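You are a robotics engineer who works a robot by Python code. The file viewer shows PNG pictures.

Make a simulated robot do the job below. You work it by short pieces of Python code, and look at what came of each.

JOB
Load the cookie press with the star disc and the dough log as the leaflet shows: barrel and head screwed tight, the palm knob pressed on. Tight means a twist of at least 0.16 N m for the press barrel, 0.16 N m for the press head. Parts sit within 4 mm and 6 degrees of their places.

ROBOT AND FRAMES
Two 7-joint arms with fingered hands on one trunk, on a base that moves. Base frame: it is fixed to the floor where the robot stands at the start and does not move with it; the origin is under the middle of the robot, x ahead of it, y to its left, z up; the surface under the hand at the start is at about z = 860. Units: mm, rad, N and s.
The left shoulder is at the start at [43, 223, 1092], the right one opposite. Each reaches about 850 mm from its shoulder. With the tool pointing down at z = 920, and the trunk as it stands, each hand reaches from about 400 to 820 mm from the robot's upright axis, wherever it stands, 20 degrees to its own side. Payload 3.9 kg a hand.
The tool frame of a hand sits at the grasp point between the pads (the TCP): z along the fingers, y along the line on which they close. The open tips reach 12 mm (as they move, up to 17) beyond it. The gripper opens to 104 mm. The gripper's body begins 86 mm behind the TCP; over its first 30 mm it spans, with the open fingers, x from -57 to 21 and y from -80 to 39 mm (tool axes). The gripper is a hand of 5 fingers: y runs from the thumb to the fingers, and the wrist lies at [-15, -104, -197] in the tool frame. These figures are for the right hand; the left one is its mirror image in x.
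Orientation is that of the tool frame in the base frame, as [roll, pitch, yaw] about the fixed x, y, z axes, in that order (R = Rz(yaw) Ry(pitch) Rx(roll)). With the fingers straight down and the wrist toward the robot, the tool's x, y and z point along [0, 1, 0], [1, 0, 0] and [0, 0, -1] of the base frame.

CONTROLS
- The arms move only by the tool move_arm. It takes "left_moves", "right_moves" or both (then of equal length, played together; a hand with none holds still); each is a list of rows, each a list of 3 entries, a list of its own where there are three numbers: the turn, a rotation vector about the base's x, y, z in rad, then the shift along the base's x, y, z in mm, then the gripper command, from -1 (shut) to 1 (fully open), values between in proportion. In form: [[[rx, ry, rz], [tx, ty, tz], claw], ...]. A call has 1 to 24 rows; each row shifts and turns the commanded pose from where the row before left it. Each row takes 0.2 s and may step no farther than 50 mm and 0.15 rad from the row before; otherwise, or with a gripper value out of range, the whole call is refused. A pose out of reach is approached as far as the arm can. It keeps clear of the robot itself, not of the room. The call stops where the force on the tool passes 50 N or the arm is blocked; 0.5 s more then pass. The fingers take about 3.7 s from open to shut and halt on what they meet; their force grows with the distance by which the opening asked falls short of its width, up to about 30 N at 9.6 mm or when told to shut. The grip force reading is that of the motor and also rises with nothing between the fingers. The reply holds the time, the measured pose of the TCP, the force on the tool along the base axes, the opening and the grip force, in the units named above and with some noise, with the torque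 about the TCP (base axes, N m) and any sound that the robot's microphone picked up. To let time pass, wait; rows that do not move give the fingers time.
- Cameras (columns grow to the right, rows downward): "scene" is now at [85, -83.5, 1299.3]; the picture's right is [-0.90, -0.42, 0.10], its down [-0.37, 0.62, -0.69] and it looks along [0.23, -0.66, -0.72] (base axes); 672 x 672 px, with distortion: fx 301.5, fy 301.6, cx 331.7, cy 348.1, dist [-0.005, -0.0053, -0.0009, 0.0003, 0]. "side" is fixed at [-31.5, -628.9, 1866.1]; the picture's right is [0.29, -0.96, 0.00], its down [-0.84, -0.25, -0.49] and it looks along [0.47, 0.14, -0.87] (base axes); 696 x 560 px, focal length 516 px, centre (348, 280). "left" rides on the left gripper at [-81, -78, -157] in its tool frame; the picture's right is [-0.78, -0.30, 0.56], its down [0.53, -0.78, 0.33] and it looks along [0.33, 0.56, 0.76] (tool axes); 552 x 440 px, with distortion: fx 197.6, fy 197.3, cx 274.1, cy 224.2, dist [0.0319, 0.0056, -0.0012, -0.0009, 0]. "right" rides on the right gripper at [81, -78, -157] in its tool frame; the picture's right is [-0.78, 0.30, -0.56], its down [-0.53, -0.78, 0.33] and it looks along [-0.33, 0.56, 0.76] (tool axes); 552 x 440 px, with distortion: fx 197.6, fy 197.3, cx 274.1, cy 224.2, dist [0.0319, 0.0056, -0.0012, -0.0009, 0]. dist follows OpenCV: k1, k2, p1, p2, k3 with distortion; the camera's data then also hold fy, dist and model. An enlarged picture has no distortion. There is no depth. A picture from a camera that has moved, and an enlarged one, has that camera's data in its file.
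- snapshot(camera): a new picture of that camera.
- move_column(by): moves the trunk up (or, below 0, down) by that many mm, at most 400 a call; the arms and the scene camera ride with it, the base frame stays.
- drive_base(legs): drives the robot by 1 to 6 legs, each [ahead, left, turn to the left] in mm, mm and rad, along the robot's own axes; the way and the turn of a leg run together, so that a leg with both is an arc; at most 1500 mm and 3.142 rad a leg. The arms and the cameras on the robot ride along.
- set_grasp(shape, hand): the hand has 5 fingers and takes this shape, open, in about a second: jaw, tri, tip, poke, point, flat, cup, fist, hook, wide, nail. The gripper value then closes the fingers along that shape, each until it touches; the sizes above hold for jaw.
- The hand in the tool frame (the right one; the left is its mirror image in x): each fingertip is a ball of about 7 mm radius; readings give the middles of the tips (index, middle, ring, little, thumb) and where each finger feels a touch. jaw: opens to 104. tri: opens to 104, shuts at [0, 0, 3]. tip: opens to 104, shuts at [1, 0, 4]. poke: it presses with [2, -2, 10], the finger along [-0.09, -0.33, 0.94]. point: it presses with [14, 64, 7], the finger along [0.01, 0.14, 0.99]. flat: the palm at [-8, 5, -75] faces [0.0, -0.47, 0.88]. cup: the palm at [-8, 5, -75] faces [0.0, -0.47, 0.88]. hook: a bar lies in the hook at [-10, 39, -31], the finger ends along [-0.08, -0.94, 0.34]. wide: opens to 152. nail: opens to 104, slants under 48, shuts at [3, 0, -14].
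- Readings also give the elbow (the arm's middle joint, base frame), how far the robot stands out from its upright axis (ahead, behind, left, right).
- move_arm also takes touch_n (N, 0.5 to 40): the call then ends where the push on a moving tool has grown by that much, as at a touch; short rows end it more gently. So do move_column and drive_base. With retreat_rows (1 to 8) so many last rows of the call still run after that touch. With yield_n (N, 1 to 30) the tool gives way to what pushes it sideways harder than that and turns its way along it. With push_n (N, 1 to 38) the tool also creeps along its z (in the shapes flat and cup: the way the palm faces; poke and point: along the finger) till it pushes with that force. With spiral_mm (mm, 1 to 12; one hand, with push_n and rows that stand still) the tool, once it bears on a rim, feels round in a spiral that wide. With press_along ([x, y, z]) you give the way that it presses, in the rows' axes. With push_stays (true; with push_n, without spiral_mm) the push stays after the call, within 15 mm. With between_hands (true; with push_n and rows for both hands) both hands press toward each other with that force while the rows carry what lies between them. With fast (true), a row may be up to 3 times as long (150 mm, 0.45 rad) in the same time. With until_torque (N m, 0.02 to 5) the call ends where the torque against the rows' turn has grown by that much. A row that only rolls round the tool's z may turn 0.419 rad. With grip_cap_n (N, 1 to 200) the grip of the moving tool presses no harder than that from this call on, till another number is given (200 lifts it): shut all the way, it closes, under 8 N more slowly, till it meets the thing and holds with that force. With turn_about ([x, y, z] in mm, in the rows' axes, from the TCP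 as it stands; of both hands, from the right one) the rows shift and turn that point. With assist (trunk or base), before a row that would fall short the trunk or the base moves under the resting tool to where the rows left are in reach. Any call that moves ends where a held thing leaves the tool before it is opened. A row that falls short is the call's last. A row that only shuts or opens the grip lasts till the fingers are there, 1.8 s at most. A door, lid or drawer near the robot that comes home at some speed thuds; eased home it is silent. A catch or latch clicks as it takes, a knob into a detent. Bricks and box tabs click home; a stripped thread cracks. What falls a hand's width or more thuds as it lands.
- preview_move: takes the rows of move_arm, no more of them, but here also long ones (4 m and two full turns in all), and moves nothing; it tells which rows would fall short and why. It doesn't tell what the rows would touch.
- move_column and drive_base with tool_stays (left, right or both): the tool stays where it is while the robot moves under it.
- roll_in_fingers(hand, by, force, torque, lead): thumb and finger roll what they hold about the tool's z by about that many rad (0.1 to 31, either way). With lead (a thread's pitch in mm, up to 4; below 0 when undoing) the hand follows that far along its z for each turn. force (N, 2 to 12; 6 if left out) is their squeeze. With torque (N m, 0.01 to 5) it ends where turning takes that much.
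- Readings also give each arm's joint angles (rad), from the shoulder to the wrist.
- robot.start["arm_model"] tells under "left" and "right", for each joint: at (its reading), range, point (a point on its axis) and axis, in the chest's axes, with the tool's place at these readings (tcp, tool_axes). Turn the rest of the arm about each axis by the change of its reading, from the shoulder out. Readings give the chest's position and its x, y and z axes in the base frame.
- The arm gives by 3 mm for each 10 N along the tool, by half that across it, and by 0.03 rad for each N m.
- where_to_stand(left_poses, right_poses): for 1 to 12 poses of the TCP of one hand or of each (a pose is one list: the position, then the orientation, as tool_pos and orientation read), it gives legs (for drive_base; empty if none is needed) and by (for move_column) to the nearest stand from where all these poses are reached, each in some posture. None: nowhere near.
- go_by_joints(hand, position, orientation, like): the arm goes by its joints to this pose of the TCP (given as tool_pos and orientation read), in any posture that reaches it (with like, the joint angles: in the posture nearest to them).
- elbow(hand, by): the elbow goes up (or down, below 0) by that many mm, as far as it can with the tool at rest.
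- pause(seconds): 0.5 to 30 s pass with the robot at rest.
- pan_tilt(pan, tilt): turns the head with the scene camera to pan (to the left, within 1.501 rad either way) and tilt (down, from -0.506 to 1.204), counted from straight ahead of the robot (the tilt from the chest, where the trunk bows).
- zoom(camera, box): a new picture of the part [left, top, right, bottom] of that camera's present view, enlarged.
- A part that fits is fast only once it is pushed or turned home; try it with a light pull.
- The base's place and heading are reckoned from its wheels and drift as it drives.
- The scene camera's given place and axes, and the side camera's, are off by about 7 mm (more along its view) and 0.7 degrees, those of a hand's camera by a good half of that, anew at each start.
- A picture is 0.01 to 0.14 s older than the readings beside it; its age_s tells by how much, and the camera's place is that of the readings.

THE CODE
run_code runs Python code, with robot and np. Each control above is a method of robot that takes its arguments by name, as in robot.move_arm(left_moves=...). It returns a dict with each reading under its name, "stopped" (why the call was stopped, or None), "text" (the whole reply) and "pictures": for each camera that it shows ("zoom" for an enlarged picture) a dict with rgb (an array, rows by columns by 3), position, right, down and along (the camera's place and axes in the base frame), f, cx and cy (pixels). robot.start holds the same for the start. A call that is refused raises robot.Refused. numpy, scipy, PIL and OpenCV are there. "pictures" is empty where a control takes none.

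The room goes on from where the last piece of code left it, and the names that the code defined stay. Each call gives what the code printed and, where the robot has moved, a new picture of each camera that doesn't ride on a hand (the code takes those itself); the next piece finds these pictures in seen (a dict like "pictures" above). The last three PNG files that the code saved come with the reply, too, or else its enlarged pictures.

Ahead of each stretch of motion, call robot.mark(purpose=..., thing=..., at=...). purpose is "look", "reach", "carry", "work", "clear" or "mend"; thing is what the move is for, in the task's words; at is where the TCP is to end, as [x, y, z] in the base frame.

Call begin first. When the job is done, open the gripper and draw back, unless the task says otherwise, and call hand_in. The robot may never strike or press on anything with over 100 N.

Request:
begin()

```text
The code runs in /workdir/runs/start0.
t: 0.0
left_tool_pos: [363.2, -65.6, 1117.9]
left_orientation: [3.141, -0.001, 1.572]
left_wrist_force: [0.8, 1.1, 0.9]
left_ft_torque: [0.0, 0.03, -0.01]
left_gripper_width: 103.6
left_finger_force: 0.1
left_shape: jaw
left_fingertips: [[-5.8, 58.8, 3.1], [10.7, 59.0, 3.9], [27.8, 59.8, 0.1], [42.7, 57.3, -19.2], [-0.5, -59.5, 0.9]]
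left_joint angles: [2.073, 0.068, -1.159, 1.845, 1.408, -2.011, 1.688]
left_elbow: [346.4, 229.9, 1225.5]
right_tool_pos: [332.8, -457.2, 1092.4]
right_orientation: [3.141, -0.001, 1.573]
right_wrist_force: [0.1, 0.4, -0.9]
right_ft_torque: [0.0, 0.02, 0.02]
right_gripper_width: 103.9
right_finger_force: 0.0
right_shape: jaw
right_fingertips: [[6.3, 58.6, 1.8], [-10.6, 59.2, 4.0], [-27.8, 59.3, -0.8], [-43.1, 57.2, -18.5], [0.4, -58.7, 2.0]]
right_joint angles: [0.929, 2.115, -0.436, 2.025, 1.986, -1.148, 0.195]
right_elbow: [-61.8, -507.0, 1217.4]
trunk travel left (down, up): [-212.0, 179.0]
robot x, y, heading: [4.5, -3.8, 0.002]
stands out: [439.0, 410.0, 293.0, 581.0]
chest position: [3.5, -3.4, 1096.3]
chest axes: [[0.9933, 0.0003, -0.1153], [0.0, 1.0, 0.0023], [0.1153, -0.0023, 0.9933]]
head pan, tilt: [-1.134, 0.75]
at 0 s; pictures: scene, side
```

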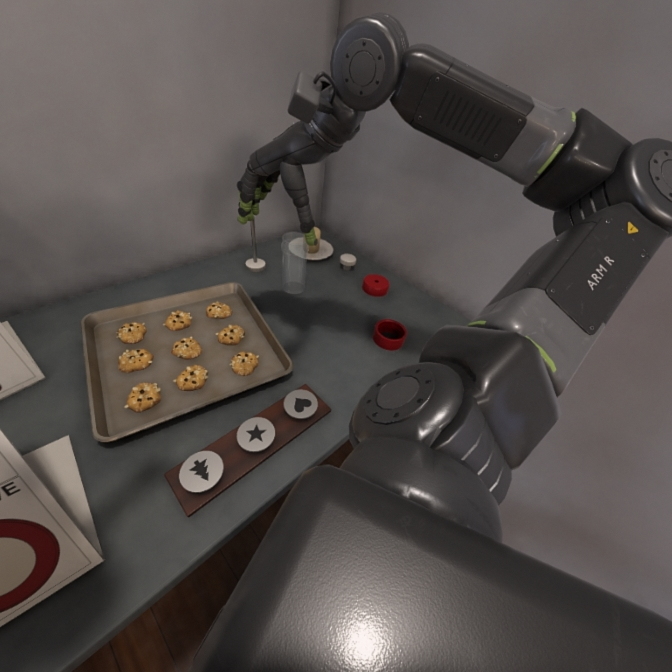

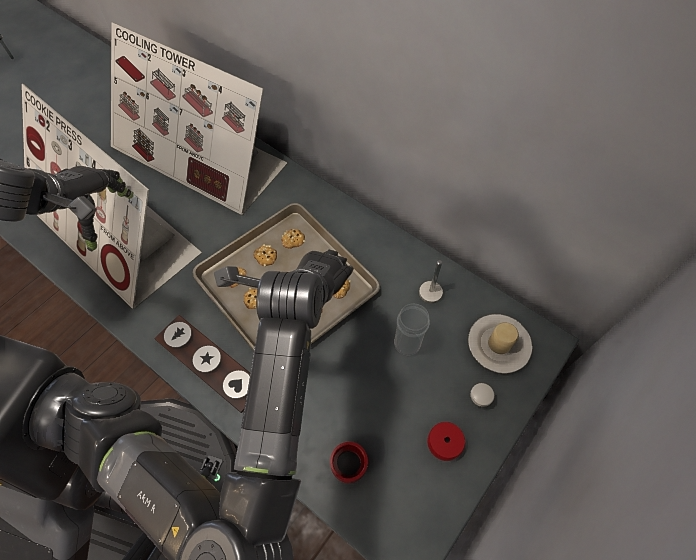

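```python
from PIL import Image
def save(p,name):
    Image.fromarray(p['rgb']).save(name)
print(robot.start.keys())
r=robot.zoom(camera='side',box=[0,70,240,310]); save(r['pictures']['zoom'],'a.png')
print({k:v for k,v in r['pictures']['zoom'].items() if k!='rgb'}, r['pictures']['zoom']['rgb'].shape)
r=robot.zoom(camera='side',box=[310,240,560,490]); save(r['pictures']['zoom'],'b.png')
r=robot.snapshot(camera='left'); save(r['pictures']['left'],'c.png')
print(robot.start['arm_model'])
```

```text
dict_keys(['stopped', 'text', 't', 'left_tool_pos', 'left_orientation', 'left_wrist_force', 'left_ft_torque', 'left_gripper_width', 'left_finger_force', 'left_shape', 'left_fingertips', 'left_joint angles', 'left_elbow', 'right_tool_pos', 'right_orientation', 'right_wrist_force', 'right_ft_torque', 'right_gripper_width', 'right_finger_force', 'right_shape', 'right_fingertips', 'right_joint angles', 'right_elbow', 'trunk travel left (down, up)', 'robot x, y, heading', 'stands out', 'chest position', 'chest axes', 'head pan, tilt', 'pictures', 'arm_model'])
{'position': array([ -31.5, -628.9, 1866.1]), 'right': array([ 0.2913, -0.9566,  0.    ]), 'down': array([-0.8359, -0.2545, -0.4864]), 'along': array([ 0.4653,  0.1417, -0.8737]), 'f': 1203.2, 'cx': 812.0, 'cy': 490.0, 'age_s': 0.028} (560, 696, 3)
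{'left': {'at': [2.07275, 0.0672, -1.15907, 1.84429, 1.40866, -2.01027, 1.68721], 'range': [[-1.15192, 2.96706], [-0.40143, 2.56563], [-2.56563, 2.56563], [0.03491, 2.51327], [-2.86234, 2.86234], [-2.00713, 2.00713], [-3.00197, 3.00197]], 'point': [[39.9, 156.0, 0.3], [39.9, 225.6, 0.1], [125.9, 232.2, 47.3], [323.7, 229.6, 165.0], [304.0, 139.1, 199.4], [227.9, -45.6, 248.5], [265.8, -45.7, 208.6]], 'axis': [[-0.0003, -1.0, 0.0023], [-0.4812, 0.0021, 0.8766], [-0.8746, -0.0681, -0.48], [0.4645, -0.4012, -0.7895], [0.3699, 0.8979, -0.2387], [-0.719, 0.114, -0.6855], [-0.6898, 0.0028, 0.724]], 'slides': [False, False, False, False, False, False, False], 'tcp': [354.4, -61.3, 64.6], 'tool_axes': [[0.0004, 1.0, -0.0035], [0.9933, 0.0, 0.1152], [0.1152, -0.0035, -0.9933]]}, 'right': {'at': [0.92782, 2.11516, -0.43668, 2.02528, 1.98653, -1.14895, 0.196], 'range': [[-1.15192, 2.96706], [-0.40143, 2.56563], [-2.56563, 2.56563], [0.03491, 2.51327], [-2.86234, 2.86234], [-2.00713, 2.00713], [-3.00197, 3.00197]], 'point': [[39.8, -151.0, 0.9], [39.8, -220.5, 1.1], [-0.9, -304.5, 31.8], [-79.4, -504.9, 113.6], [10.5, -504.8, 154.7], [201.8, -468.0, 220.5], [239.7, -468.0, 180.7]], 'axis': [[-0.0003, -1.0, 0.0023], [-0.5995, -0.0017, -0.8004], [-0.4147, -0.8547, 0.3124], [-0.3668, 0.4712, 0.8021], [0.9303, 0.1793, 0.3201], [0.1417, -0.9804, 0.1371], [0.6897, -0.0016, -0.7241]], 'slides': [False, False, False, False, False, False, False], 'tcp': [328.2, -453.4, 36.5], 'tool_axes': [[-0.0008, 1.0, -0.0029], [0.9934, 0.0011, 0.115], [0.115, -0.0028, -0.9934]]}}
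at 0 s; pictures: a.png, b.png, c.png
```

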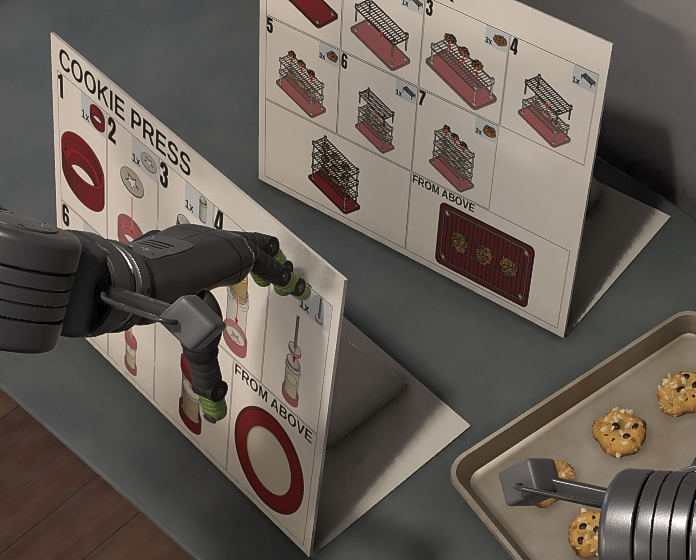

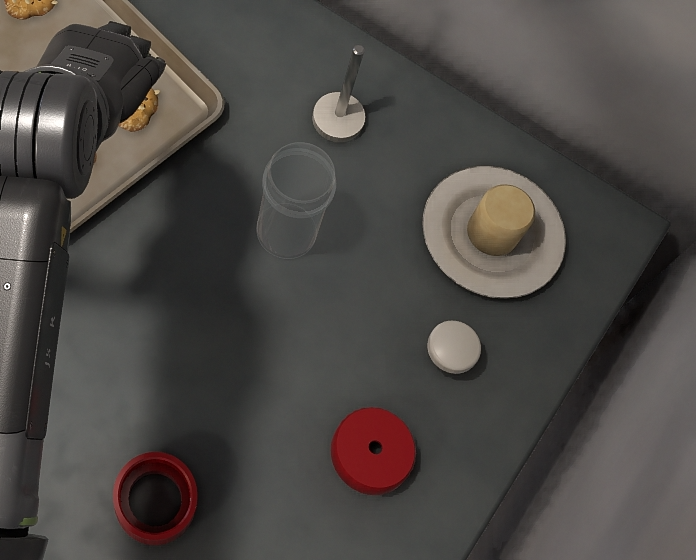

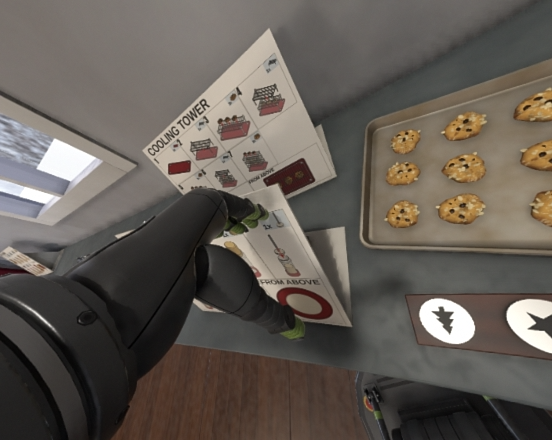

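```python
import cv2
from scipy.spatial.transform import Rotation as Rot
np.set_printoptions(precision=3,suppress=True,linewidth=150)
def ray(p,u,v):
    fx=p['f']; fy=p.get('fy',fx)
    if 'dist' in p and p['dist'] is not None:
        K=np.array([[fx,0,p['cx']],[0,fy,p['cy']],[0,0,1.]])
        x,y=cv2.undistortPoints(np.array([[[u,v]]],float),K,np.array(p['dist'],float))[0,0]
    else:
        x=(u-p['cx'])/fx; y=(v-p['cy'])/fy
    d=np.array(p['along'])+x*np.array(p['right'])+y*np.array(p['down'])
    return np.array(p['position'],float),d/np.linalg.norm(d)
def onz(p,u,v,z):
    o,d=ray(p,u,v); return o+d*(z-o[2])/d[2]
def proj(p,P):
    P=np.atleast_2d(np.array(P,float))-np.array(p['position'])
    c=np.stack([P@np.array(p['right']),P@np.array(p['down']),P@np.array(p['along'])],1)
    fx=p['f']; fy=p.get('fy',fx)
    K=np.array([[fx,0,p['cx']],[0,fy,p['cy']],[0,0,1.]])
    d=np.array(p['dist'],float) if 'dist' in p and p['dist'] is not None else np.zeros(5)
    return cv2.projectPoints(c,np.zeros(3),np.zeros(3),K,d)[0][:,0]
def tri(*rs):
    A=np.zeros((3,3));b=np.zeros(3)
    for o,d in rs:
        M=np.eye(3)-np.outer(d,d);A+=M;b+=M@o
    P=np.linalg.solve(A,b)
    return P,[np.linalg.norm(np.cross(P-o,d)) for o,d in rs]
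S0=robot.start['pictures']['side']; C0=robot.start['pictures']['scene']
print({k:v for k,v in C0.items() if k!='rgb'})
for n,a,b in [('star',(206,359),(256,433)),('tree',(177,334),(201,470)),('heart',(236,384),(301,404)),('head',(447,439),(376,282)),('ring',(349,461),(390,329)),('knob',(483,393),(348,258)),('piston',(431,290),(256,263))]:
    print(n,tri(ray(S0,*a),ray(C0,*b)))
for n,a in [('leaf br',(132,308)),('leaf back',(201,252)),('tbl corner',(577,338)),('edge1',(0,238)),('edge2',(150,362)),('edge3',(348,545)),('edge4',(470,545)),('edge5',(290,158))]:
    print(n,onz(S0,*a,860))
r=robot.zoom(camera='scene',box=[230,190,420,380]); ZC0=r['pictures']['zoom']; save(ZC0,'a.png')
r=robot.zoom(camera='scene',box=[150,350,340,540]); ZC1=r['pictures']['zoom']; save(ZC1,'b.png')
r=robot.snapshot(camera='right'); R0=r['pictures']['right']; save(R0,'c.png')
```

```text
{'position': array([  85. ,  -83.5, 1299.3]), 'right': array([-0.9  , -0.423,  0.103]), 'down': array([-0.371,  0.62 , -0.691]), 'along': array([ 0.228, -0.661, -0.715]), 'f': 301.5, 'cx': 331.7, 'cy': 348.1, 'fy': 301.6, 'dist': array([-0.005, -0.005, -0.001,  0.   ,  0.   ]), 'model': 'radial', 'age_s': 0.023}
star (array([ 236.339, -250.437,  887.456]), [np.float64(2.484258607407401), np.float64(2.4842586074074258)])
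tree (array([ 267.205, -172.109,  890.534]), [np.float64(1.9945358384408014), np.float64(1.9945358384407035)])
heart (array([ 205.653, -327.565,  884.428]), [np.float64(1.2842950328057838), np.float64(1.2842950328059264)])
head (array([ 222.284, -745.278,  876.797]), [np.float64(0.8418521839312015), np.float64(0.8418521839310901)])
ring (array([ 132.549, -581.448,  884.043]), [np.float64(1.8427001401267176), np.float64(1.842700140126677)])
knob (array([ 323.794, -793.   ,  888.923]), [np.float64(1.8617737674168904), np.float64(1.8617737674169321)])
piston (array([ 521.134, -648.947,  876.711]), [np.float64(2.750099866671268), np.float64(2.7500998666711673)])
leaf br [301.483 -38.109 860.   ]
leaf back [ 476.306 -120.446  860.   ]
tbl corner [ 511.038 -966.694  860.   ]
edge1 [374.765 345.675 860.   ]
edge2 [ 201.811 -133.263  860.   ]
edge3 [   0.52  -619.121  860.   ]
edge4 [  62.224 -821.752  860.   ]
edge5 [ 804.391 -218.447  860.   ]
at 0 s; pictures: a.png, b.png, c.png
```

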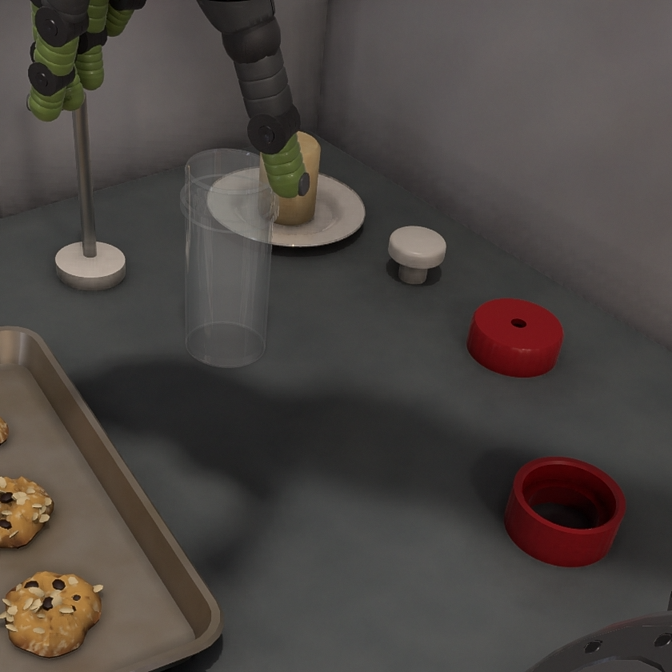

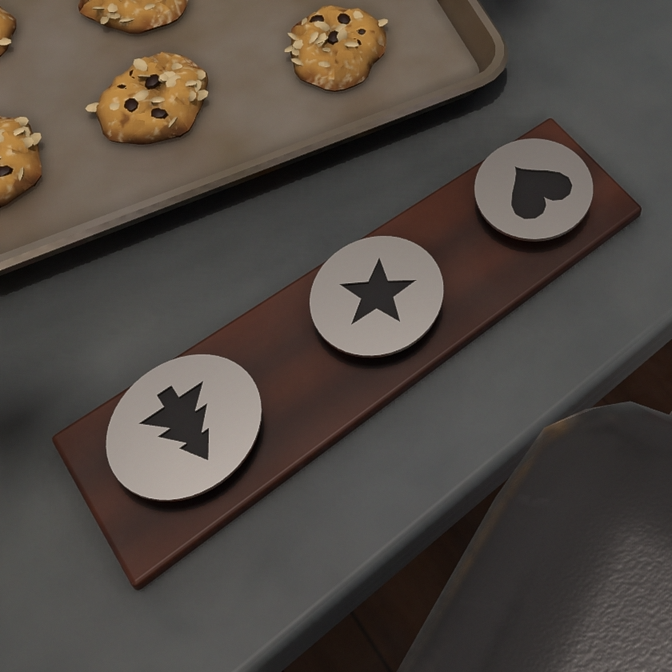

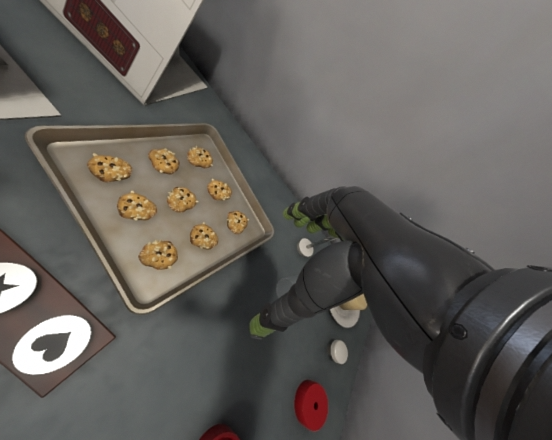

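```python
robot.mark(purpose='look',thing='leaflet',at=robot.start['right_tool_pos'])
r=robot.pan_tilt(pan=0.35,tilt=0.9)
print(r['text'])
print(r['pictures'].keys())
```

```text
t: 2.0
left_tool_pos: [363.3, -65.6, 1117.6]
left_orientation: [3.141, -0.001, 1.572]
left_wrist_force: [0.9, 0.3, 0.3]
left_ft_torque: [-0.04, 0.03, -0.01]
left_gripper_width: 103.6
left_finger_force: 0.0
left_shape: jaw
left_fingertips: [[-5.8, 58.8, 3.1], [10.7, 59.0, 3.9], [27.8, 59.8, 0.1], [42.7, 57.3, -19.2], [-0.5, -59.5, 0.9]]
left_joint angles: [2.073, 0.066, -1.161, 1.843, 1.408, -2.011, 1.686]
left_elbow: [346.4, 229.9, 1225.5]
right_tool_pos: [332.8, -457.3, 1092.1]
right_orientation: [3.141, -0.003, 1.573]
right_wrist_force: [-0.3, 0.2, 0.0]
right_ft_torque: [-0.02, 0.0, -0.01]
right_gripper_width: 103.9
right_finger_force: 0.2
right_shape: jaw
right_fingertips: [[6.3, 58.6, 1.8], [-10.6, 59.2, 4.0], [-27.8, 59.3, -0.8], [-43.1, 57.2, -18.5], [0.4, -58.7, 2.0]]
right_joint angles: [0.929, 2.115, -0.438, 2.025, 1.986, -1.148, 0.195]
right_elbow: [-61.8, -507.0, 1217.4]
trunk travel left (down, up): [-212.0, 179.0]
robot x, y, heading: [4.5, -3.8, 0.002]
stands out: [439.0, 410.0, 293.0, 581.0]
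chest position: [3.5, -3.4, 1096.3]
chest axes: [[0.9933, 0.0003, -0.1153], [0.0, 1.0, 0.0022], [0.1153, -0.0022, 0.9933]]
head pan, tilt: [0.349, 0.901]
dict_keys([])
at 2 s; pictures: scene, side
```

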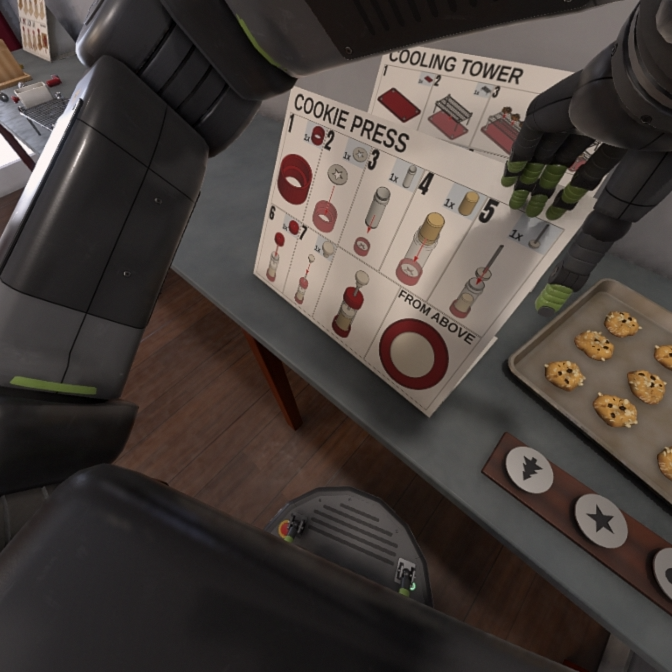

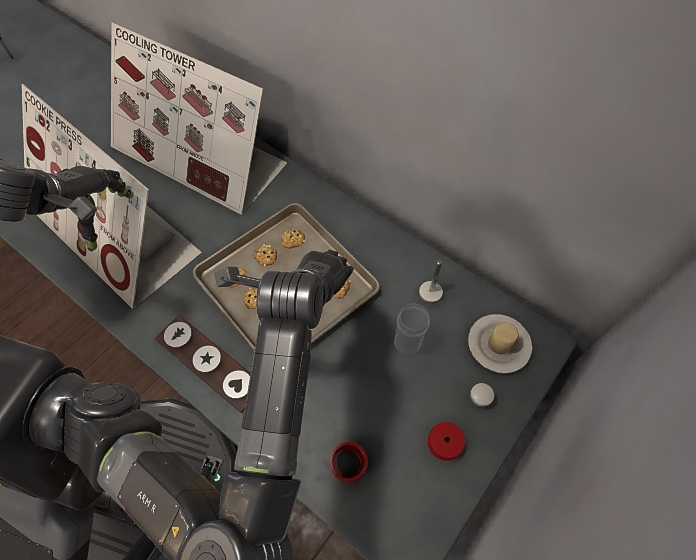

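```python
C1=seen['scene']
def Z(cam,box,name=None):
    p=robot.zoom(camera=cam,box=[int(round(b)) for b in box])['pictures']['zoom']
    if name: save(p,name)
    return p
Z('scene',[265,105,425,265],'a.png');Z('scene',[385,160,565,340],'b.png');Z('scene',[250,200,400,350],'c.png')
ZS1=Z('scene',[490,425,670,605])
```

```text
at 2 s; pictures: a.png, b.png, c.png
```

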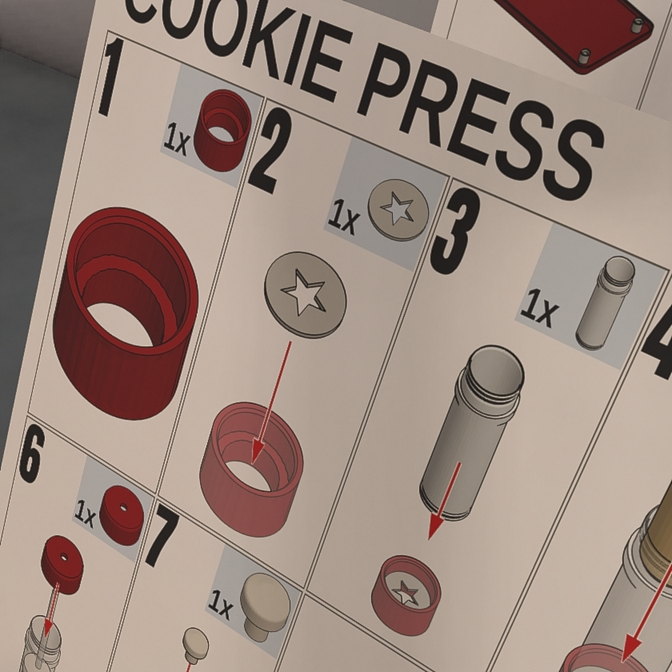

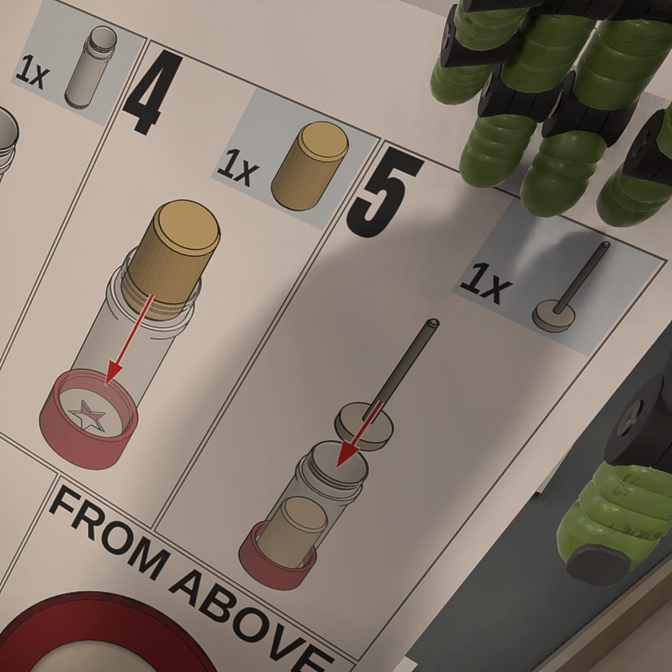

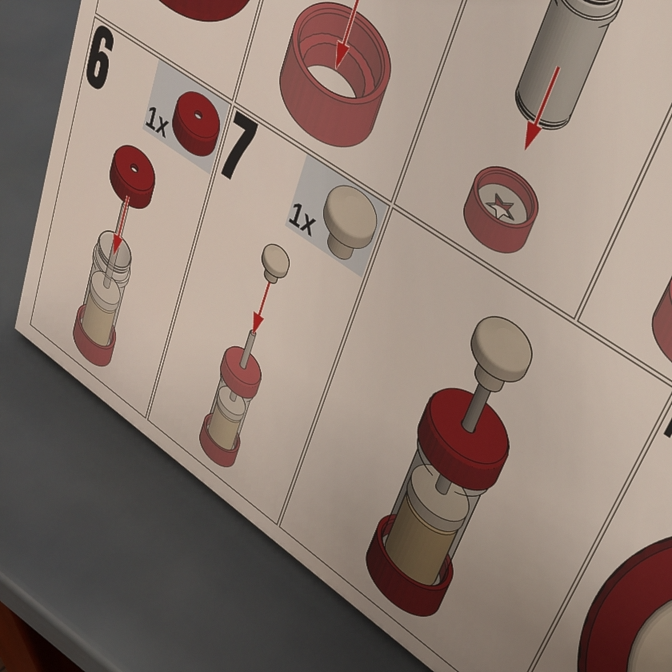

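```python
ZS_ring=Z('side',[291,415,407,508]); ZS_star=Z('side',[148,312,264,405]); ZS_bar=Z('side',[355,255,485,360]); ZS_dough=Z('side',[435,310,560,410]); ZS_head=Z('side',[405,375,521,468])
def mosaic(ps,name,cols=2):
    ims=[p['rgb'] if isinstance(p,dict) else p for p in ps]
    h=max(i.shape[0] for i in ims);w=max(i.shape[1] for i in ims)
    rows=(len(ims)+cols-1)//cols
    M=np.zeros((rows*h,cols*w,3),np.uint8)
    for k,i in enumerate(ims): M[(k//cols)*h:(k//cols)*h+i.shape[0],(k%cols)*w:(k%cols)*w+i.shape[1]]=i
    Image.fromarray(M).save(name)
mosaic([ZS_ring,ZS_star,ZS_bar,ZS_dough],'a.png')
save(ZS1,'b.png')
ZL=Z('left',[400,260,552,381]);ZR=Z('right',[0,240,170,400]); ZB=Z('side',[0,330,345,560]); ZB2=Z('scene',[240,300,672,672])
mosaic([ZL,ZR,ZB,ZB2],'c.png')
```

```text
at 2 s; pictures: a.png, b.png, c.png
```

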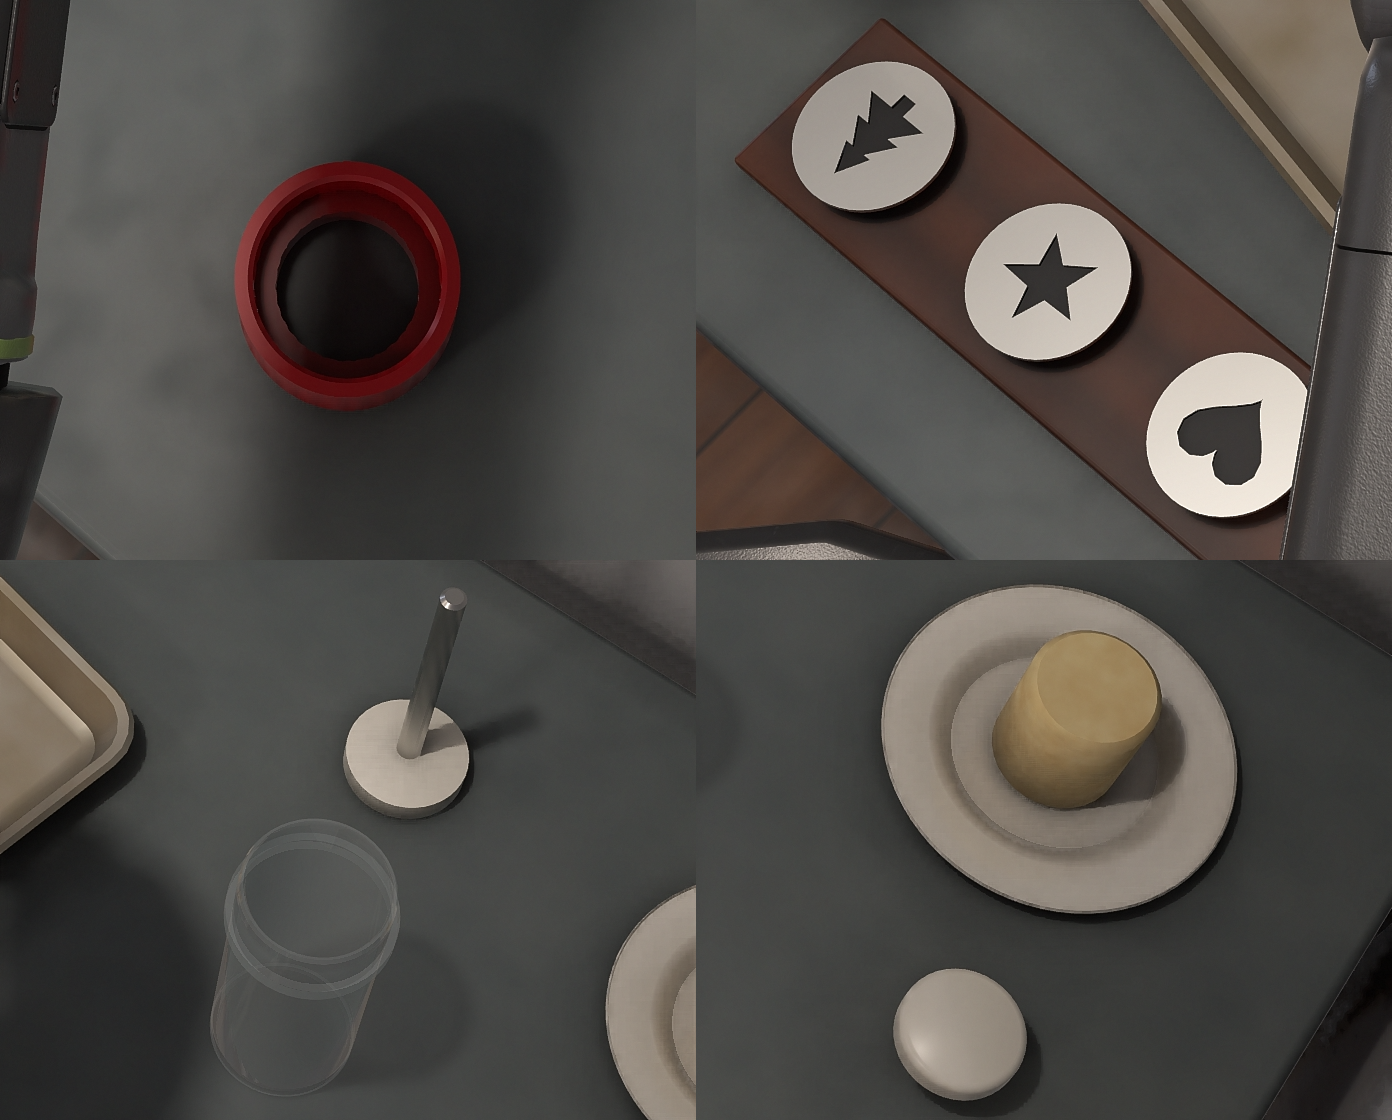

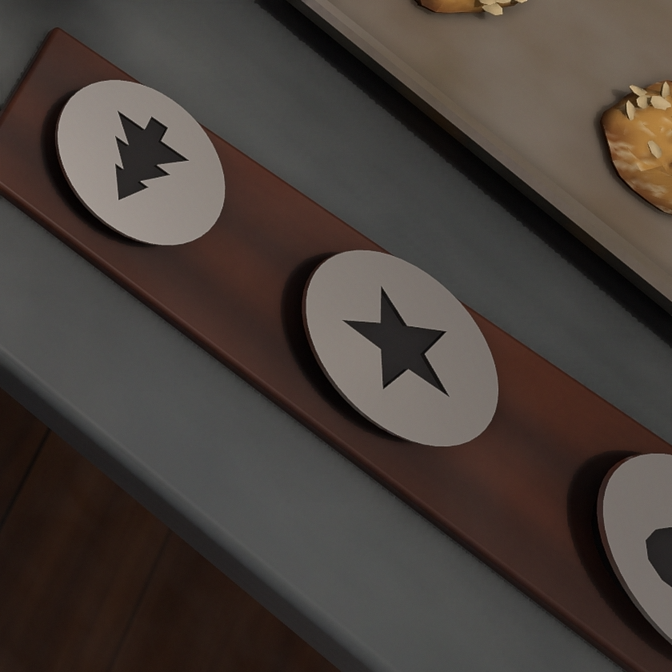

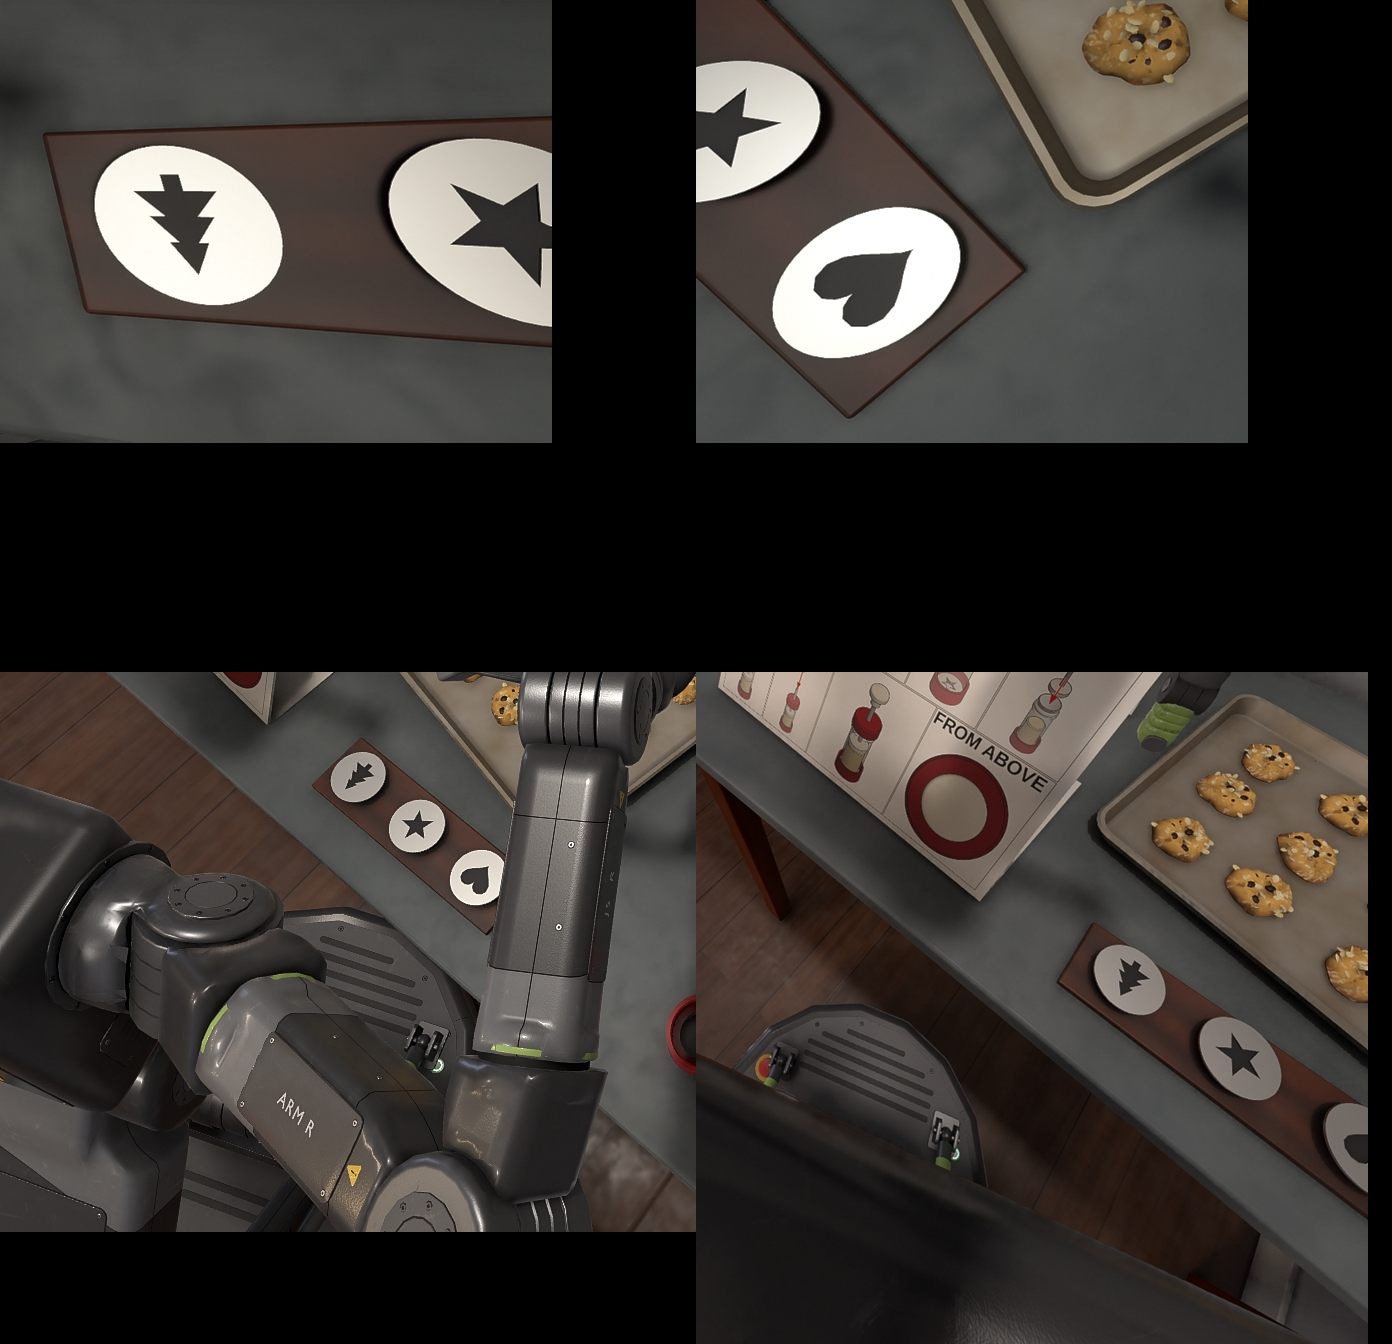

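```python
ZR2=Z('right',[270,325,385,440]); ZR3=Z('right',[270,225,390,335]); ZR4=Z('right',[70,130,270,290]); ZL2=Z('left',[370,90,552,240])
ZS_tray=Z('side',[205,205,365,333]); ZC2=Z('scene',[532,300,672,440])
for p in (ZR2,ZR3,ZL2): print({k:v for k,v in p.items() if k!='rgb'},p['rgb'].shape)
mosaic([ZR2,ZR3,ZS_head],'a.png')
mosaic([ZR4,ZL2,ZS_tray,ZC2],'b.png')
```

```text
{'position': array([ 254.9, -377.5, 1248.4]), 'right': array([ 0.296, -0.778,  0.554]), 'down': array([-0.776, -0.534, -0.335]), 'along': array([ 0.557, -0.331, -0.762]), 'f': 804.7, 'cx': 61.9, 'cy': -404.9, 'age_s': 0.046} (443, 552, 3)
{'position': array([ 254.9, -377.5, 1248.4]), 'right': array([ 0.296, -0.778,  0.554]), 'down': array([-0.776, -0.534, -0.335]), 'along': array([ 0.557, -0.331, -0.762]), 'f': 800.6, 'cx': 51.8, 'cy': -3.2, 'age_s': 0.046} (443, 552, 3)
{'position': array([ 285.7, -147.9, 1273.7]), 'right': array([-0.296, -0.775, -0.559]), 'down': array([-0.777,  0.535, -0.33 ]), 'along': array([ 0.555,  0.337, -0.76 ]), 'f': 596.0, 'cx': -257.6, 'cy': 395.3, 'age_s': 0.02} (443, 552, 3)
at 2 s; pictures: a.png, b.png
```

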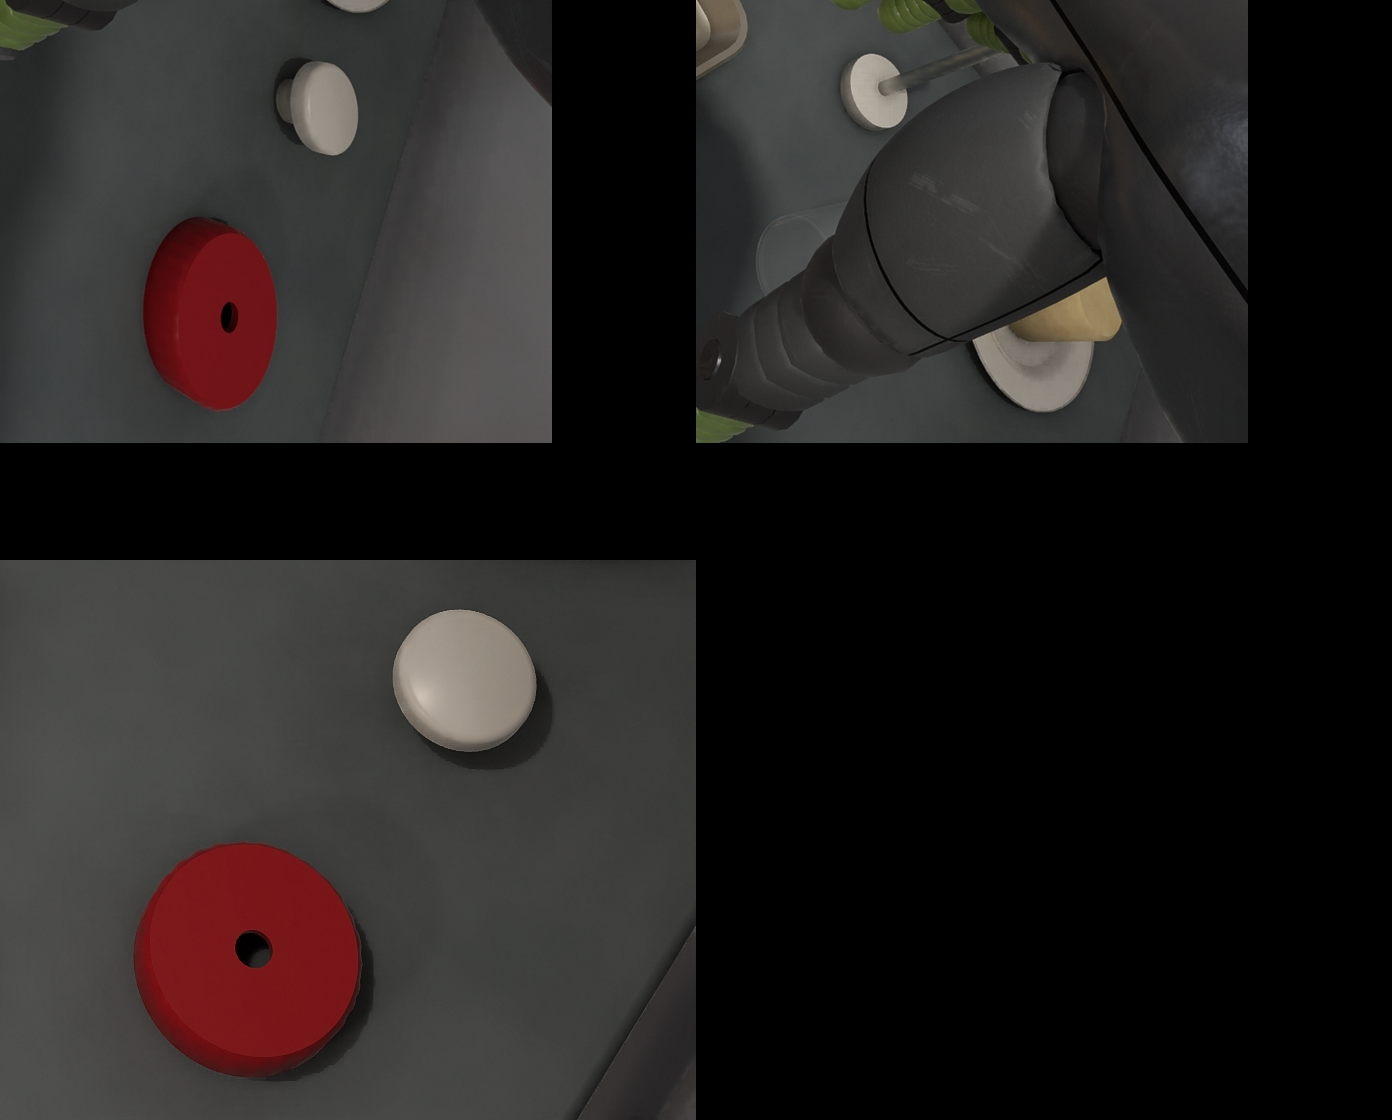

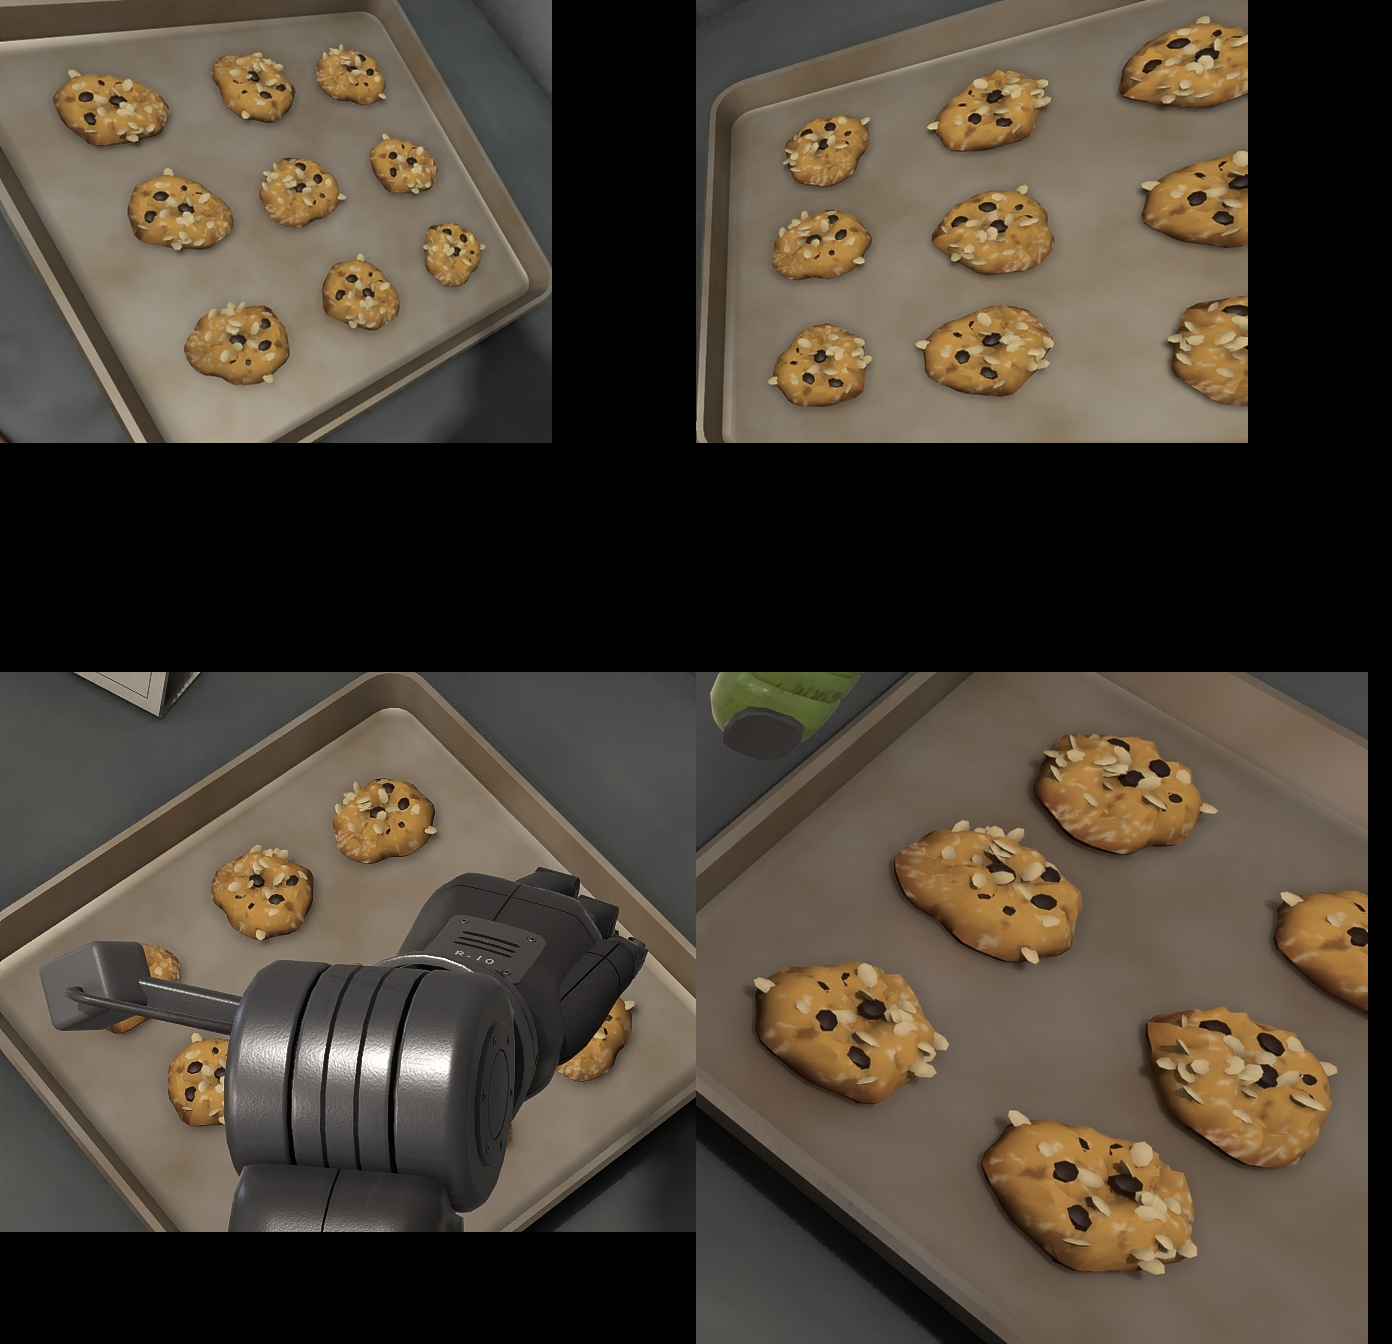

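```python
from scipy.optimize import least_squares
CAL={c:np.zeros(6) for c in ('side','scene','left','right')}
def corr(p,cam,x=None):
    x=CAL[cam] if x is None else x
    M=np.stack([p['right'],p['down'],p['along']],1).astype(float)
    U,_,Vt=np.linalg.svd(M);M=U@Vt
    q=dict(p); q['position']=np.array(p['position'])+M@x[3:6]
    M2=M@Rot.from_rotvec(x[:3]).as_matrix()
    q['right'],q['down'],q['along']=M2.T
    return q
OBS=[]
def ob(p,cam,off=(0,0),**pts):
    for k,(u,v) in pts.items(): OBS.append((p,cam,k,np.array([u-off[0],v-off[1]],float)))
ob(ZS_star,'side',(696,0),T1=(1057,233),T2=(1098,266),T3=(1069,320),T4=(1012,319),T5=(1003,264),tree=(834,173),heart=(1262,401))
ob(ZS1,'scene',T1=(382,286),T2=(446,331),T3=(448,396),T4=(384,389),T5=(343,320),tree=(118,200))
ob(ZC1,'scene',T2=(379,257),T3=(415,281),T4=(400,322),T5=(351,324),T1=(340,285),tree=(207,460),heart=(516,167),D1=(131,104),D2=(159,113),F1=(344,18),F2=(317,17))
ob(ZL,'left',T1=(452,183),T2=(539,182),T4=(541,287),T5=(450,244),tree=(199,274))
ob(ZR,'right',(696,0),T2=(746,88),T3=(781,122),T4=(731,167),heart=(913,249),F1=(1165,46),F2=(1167,20))
ob(ZL2,'left',(696,0),A1=(849,127),B2=(840,235),C1=(811,378),C2=(836,383),D1=(962,356),D2=(989,373),E1=(989,207))
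ob(ZR4,'right',A1=(370,72),B2=(275,94),C1=(86,97),C2=(89,118),D1=(160,196),D2=(151,216),E1=(320,180),F1=(267,344),F2=(265,323))
ob(ZS_tray,'side',(0,672),A1=(402,804),B2=(279,899),D1=(196,1067),D2=(191,1095))
ob(ZC2,'scene',(696,672),A1=(1159,768),B2=(1043,902),C1=(827,1019),C2=(858,1057),D1=(1066,1171),D2=(1080,1216),E1=(1271,1043))
ob(ZR2,'right',hole=(229,317.5)); ob(ZS_head,'side',(0,560),hole=(254,948)); ob(ZC0,'scene',hole=(518.5,323),pist=(90.5,260),ringc=(568.5,494))
ob(ZR3,'right',(696,0),pist=(879,91)); ob(ZS_bar,'side',(0,560),pist=(408,753)); ob(ZS_ring,'side',ringc=(348,278))
def BA():
    cams=list(CAL); names=sorted({o[2] for o in OBS})
    P0=[tri(*[ray(corr(o[0],o[1]),*o[3]) for o in OBS if o[2]==n])[0] for n in names]
    sig={c:np.r_[[0.007]*3,4,4,6]*(1 if c in('side','scene') else .55) for c in cams}
    def f(x):
        r=[]
        for p,c,n,uv in OBS:
            i=cams.index(c);j=names.index(n)
            r+=list((proj(corr(p,c,x[6*i:6*i+6]),x[24+3*j:27+3*j])[0]-uv)/1.0)
        for i,c in enumerate(cams): r+=list(x[6*i:6*i+6]/sig[c])
        return np.array(r)
    s=least_squares(f,np.r_[np.concatenate([CAL[c] for c in cams]),np.ravel(P0)],x_scale='jac',loss='soft_l1')
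    cov=np.linalg.inv(s.jac.T@s.jac)
    for i,c in enumerate(cams): CAL[c]=s.x[6*i:6*i+6]; print(c,CAL[c][:3]*1000,CAL[c][3:],np.sqrt(np.diag(cov))[6*i+3:6*i+6])
    for k,o in enumerate(OBS):
        if np.abs(s.fun[2*k:2*k+2]).max()>1.5: print('res',o[1],o[2],s.fun[2*k:2*k+2])
    return {n:s.x[24+3*j:27+3*j] for j,n in enumerate(names)}
PT=BA()
for k,v in PT.items(): print(k,v)
```

```text
side [ 2.374  0.707 -3.012] [1.632 1.742 0.26 ] [3.682 3.469 3.905]
scene [  5.932   1.059 -16.036] [ 0.108  2.916 -5.34 ] [0.895 2.334 1.808]
left [ 4.15   1.739 -5.376] [ 1.836 -1.537 -2.239] [1.982 2.118 2.273]
right [ 0.326 -5.072  1.938] [-0.707 -0.343 -2.166] [1.891 1.61  2.677]
res side T3 [9.028 0.289]
res side T4 [1.646 0.075]
res scene T2 [ 2.169 -0.369]
res scene T3 [-0.375 -2.433]
res right T2 [40.242 31.447]
res right T3 [-32.443  40.181]
res right T4 [-60.718 -10.053]
res right F1 [ 1.16 -2.16]
res left A1 [-17.291   0.325]
res left B2 [ 2.224 -1.304]
res left C1 [-1.605  0.375]
res left D1 [1.566 0.276]
res right B2 [-6.863  2.335]
res right D1 [2.337 0.129]
res side D2 [-0.463 -1.743]
A1 [ 578.246 -323.26   874.186]
B2 [ 504.902 -281.376  871.724]
C1 [ 430.409 -211.65   874.141]
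C2 [ 419.919 -220.874  873.258]
D1 [ 399.941 -277.708  872.793]
D2 [ 386.126 -280.809  871.669]
E1 [ 469.482 -342.532  871.761]
F1 [ 348.974 -375.835  873.227]
F2 [ 360.826 -368.384  874.144]
T1 [ 254.753 -247.025  877.946]
T2 [ 247.748 -265.152  878.769]
T3 [ 229.306 -265.642  875.001]
T4 [ 222.844 -245.589  876.946]
T5 [ 239.476 -234.256  878.072]
heart [ 220.079 -336.449  879.154]
hole [ 222.953 -747.984  883.294]
pist [ 526.999 -651.457  870.626]
ringc [ 132.008 -584.462  885.3  ]
tree [ 252.779 -164.629  877.82 ]
at 2 s; pictures: none, as the robot has not moved
```

```python
OBS=[o for o in OBS if (o[1],o[2]) not in [('side','T3'),('right','T2'),('right','T3'),('right','T4'),('left','A1'),('right','B2')]]
ob(ZR,'right',(696,0),T1=(746,88),T2=(781,122),T3=(731,167))
PT=BA()
for k,v in PT.items(): print(k,v)
c=corr(ZC0,'scene')
def zat(p,u,v,xy):
    o,d=ray(p,u,v); t=((np.array(xy)-o[:2])@d[:2])/(d[:2]@d[:2]); return (o+t*d)
def width(p,a,b,z): return np.linalg.norm(onz(p,*a,z)-onz(p,*b,z))
sb=corr(ZS_bar,'side'); sd=corr(ZS_dough,'side'); sr=corr(ZS_ring,'side'); sh=corr(ZS_head,'side'); ss=corr(ZS_star,'side')
print('barrel top',tri(ray(sb,317,890-560),ray(c,231,167)),'bottom',tri(ray(sb,282,1028-560),ray(c,226,345)))
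print('dough top',tri(ray(sd,1097-696,686-560),ray(c,290,142)))
print('knob top',tri(ray(sh,467,678-560),ray(c,417,241)))
print('rod top',zat(sb,453,598-560,PT['pist'][:2]))
print('ring OD',width(sr,(235,280),(461,280),885),'ID',width(sr,(253,280),(443,280),883),'disc',width(ss,(965-696,290),(1132-696,272),878))
print('barrel',width(sb,(236,885-560),(398,895-560),965),'dough',width(sd,(1030-696,680-560),(1163-696,700-560),925),'piston',width(sb,(346,748-560),(470,758-560),870),'rod',width(sb,(439,37),(467,41),975))
print('head',width(sh,(146,385),(361,392),883),'hole',width(sh,(235,387),(273,390),883),'knob',width(sh,(393,115),(537,125),888))
```

```text
side [-0.505 -0.605 -1.104] [ 2.678 -1.215  0.453] [4.091 3.096 4.295]
scene [  1.776   0.632 -15.935] [ 0.026  1.171 -5.051] [0.841 2.149 1.682]
left [ 3.917  1.598 -2.643] [ 1.49  -2.183 -2.682] [1.807 2.275 2.105]
right [ 0.5   -0.708  3.379] [-3.691 -0.281 -0.587] [2.422 1.47  2.313]
res scene T2 [ 1.589 -0.241]
res right F1 [ 1.151 -1.578]
res left B2 [ 1.683 -0.358]
A1 [ 578.375 -322.909  873.305]
B2 [ 504.569 -280.937  871.386]
C1 [ 431.033 -211.91   872.861]
C2 [ 420.506 -221.131  872.081]
D1 [ 399.881 -277.377  872.77 ]
D2 [ 386.138 -280.599  871.545]
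E1 [ 469.561 -342.537  871.146]
F1 [ 349.205 -375.436  872.651]
F2 [ 361.121 -367.977  873.58 ]
T1 [ 254.546 -246.437  878.913]
T2 [ 247.615 -264.788  879.19 ]
T3 [ 227.782 -263.432  878.404]
T4 [ 222.578 -244.602  878.644]
T5 [ 239.318 -233.681  879.066]
heart [ 220.706 -335.865  878.501]
hole [ 223.056 -747.633  880.991]
pist [ 527.123 -651.162  868.956]
ringc [ 131.899 -583.658  884.585]
tree [ 252.678 -164.124  878.8  ]
barrel top (array([ 397.795, -629.867,  989.932]), [np.float64(0.5441647916788406), np.float64(0.5441647916788979)]) bottom (array([ 398.996, -630.681,  857.535]), [np.float64(0.4544460920216262), np.float64(0.4544460920215611)])
dough top (array([ 450.83 , -813.581,  923.153]), [np.float64(0.13481222594991524), np.float64(0.1348122259497742)])
knob top (array([ 325.534, -794.957,  888.651]), [np.float64(0.9094781786980307), np.float64(0.9094781786980892)])
rod top [ 527.147 -650.497  991.916]
ring OD 68.58999038620229 ID 57.78167779778649 disc 55.77955829065492
barrel 58.30986186913005 dough 46.67454657606649 piston 50.63340004284774 rod 10.580166483229835
head 66.53819847671039 hole 11.739473914659913 knob 46.05785760051957
at 2 s; pictures: none, as the robot has not moved
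```

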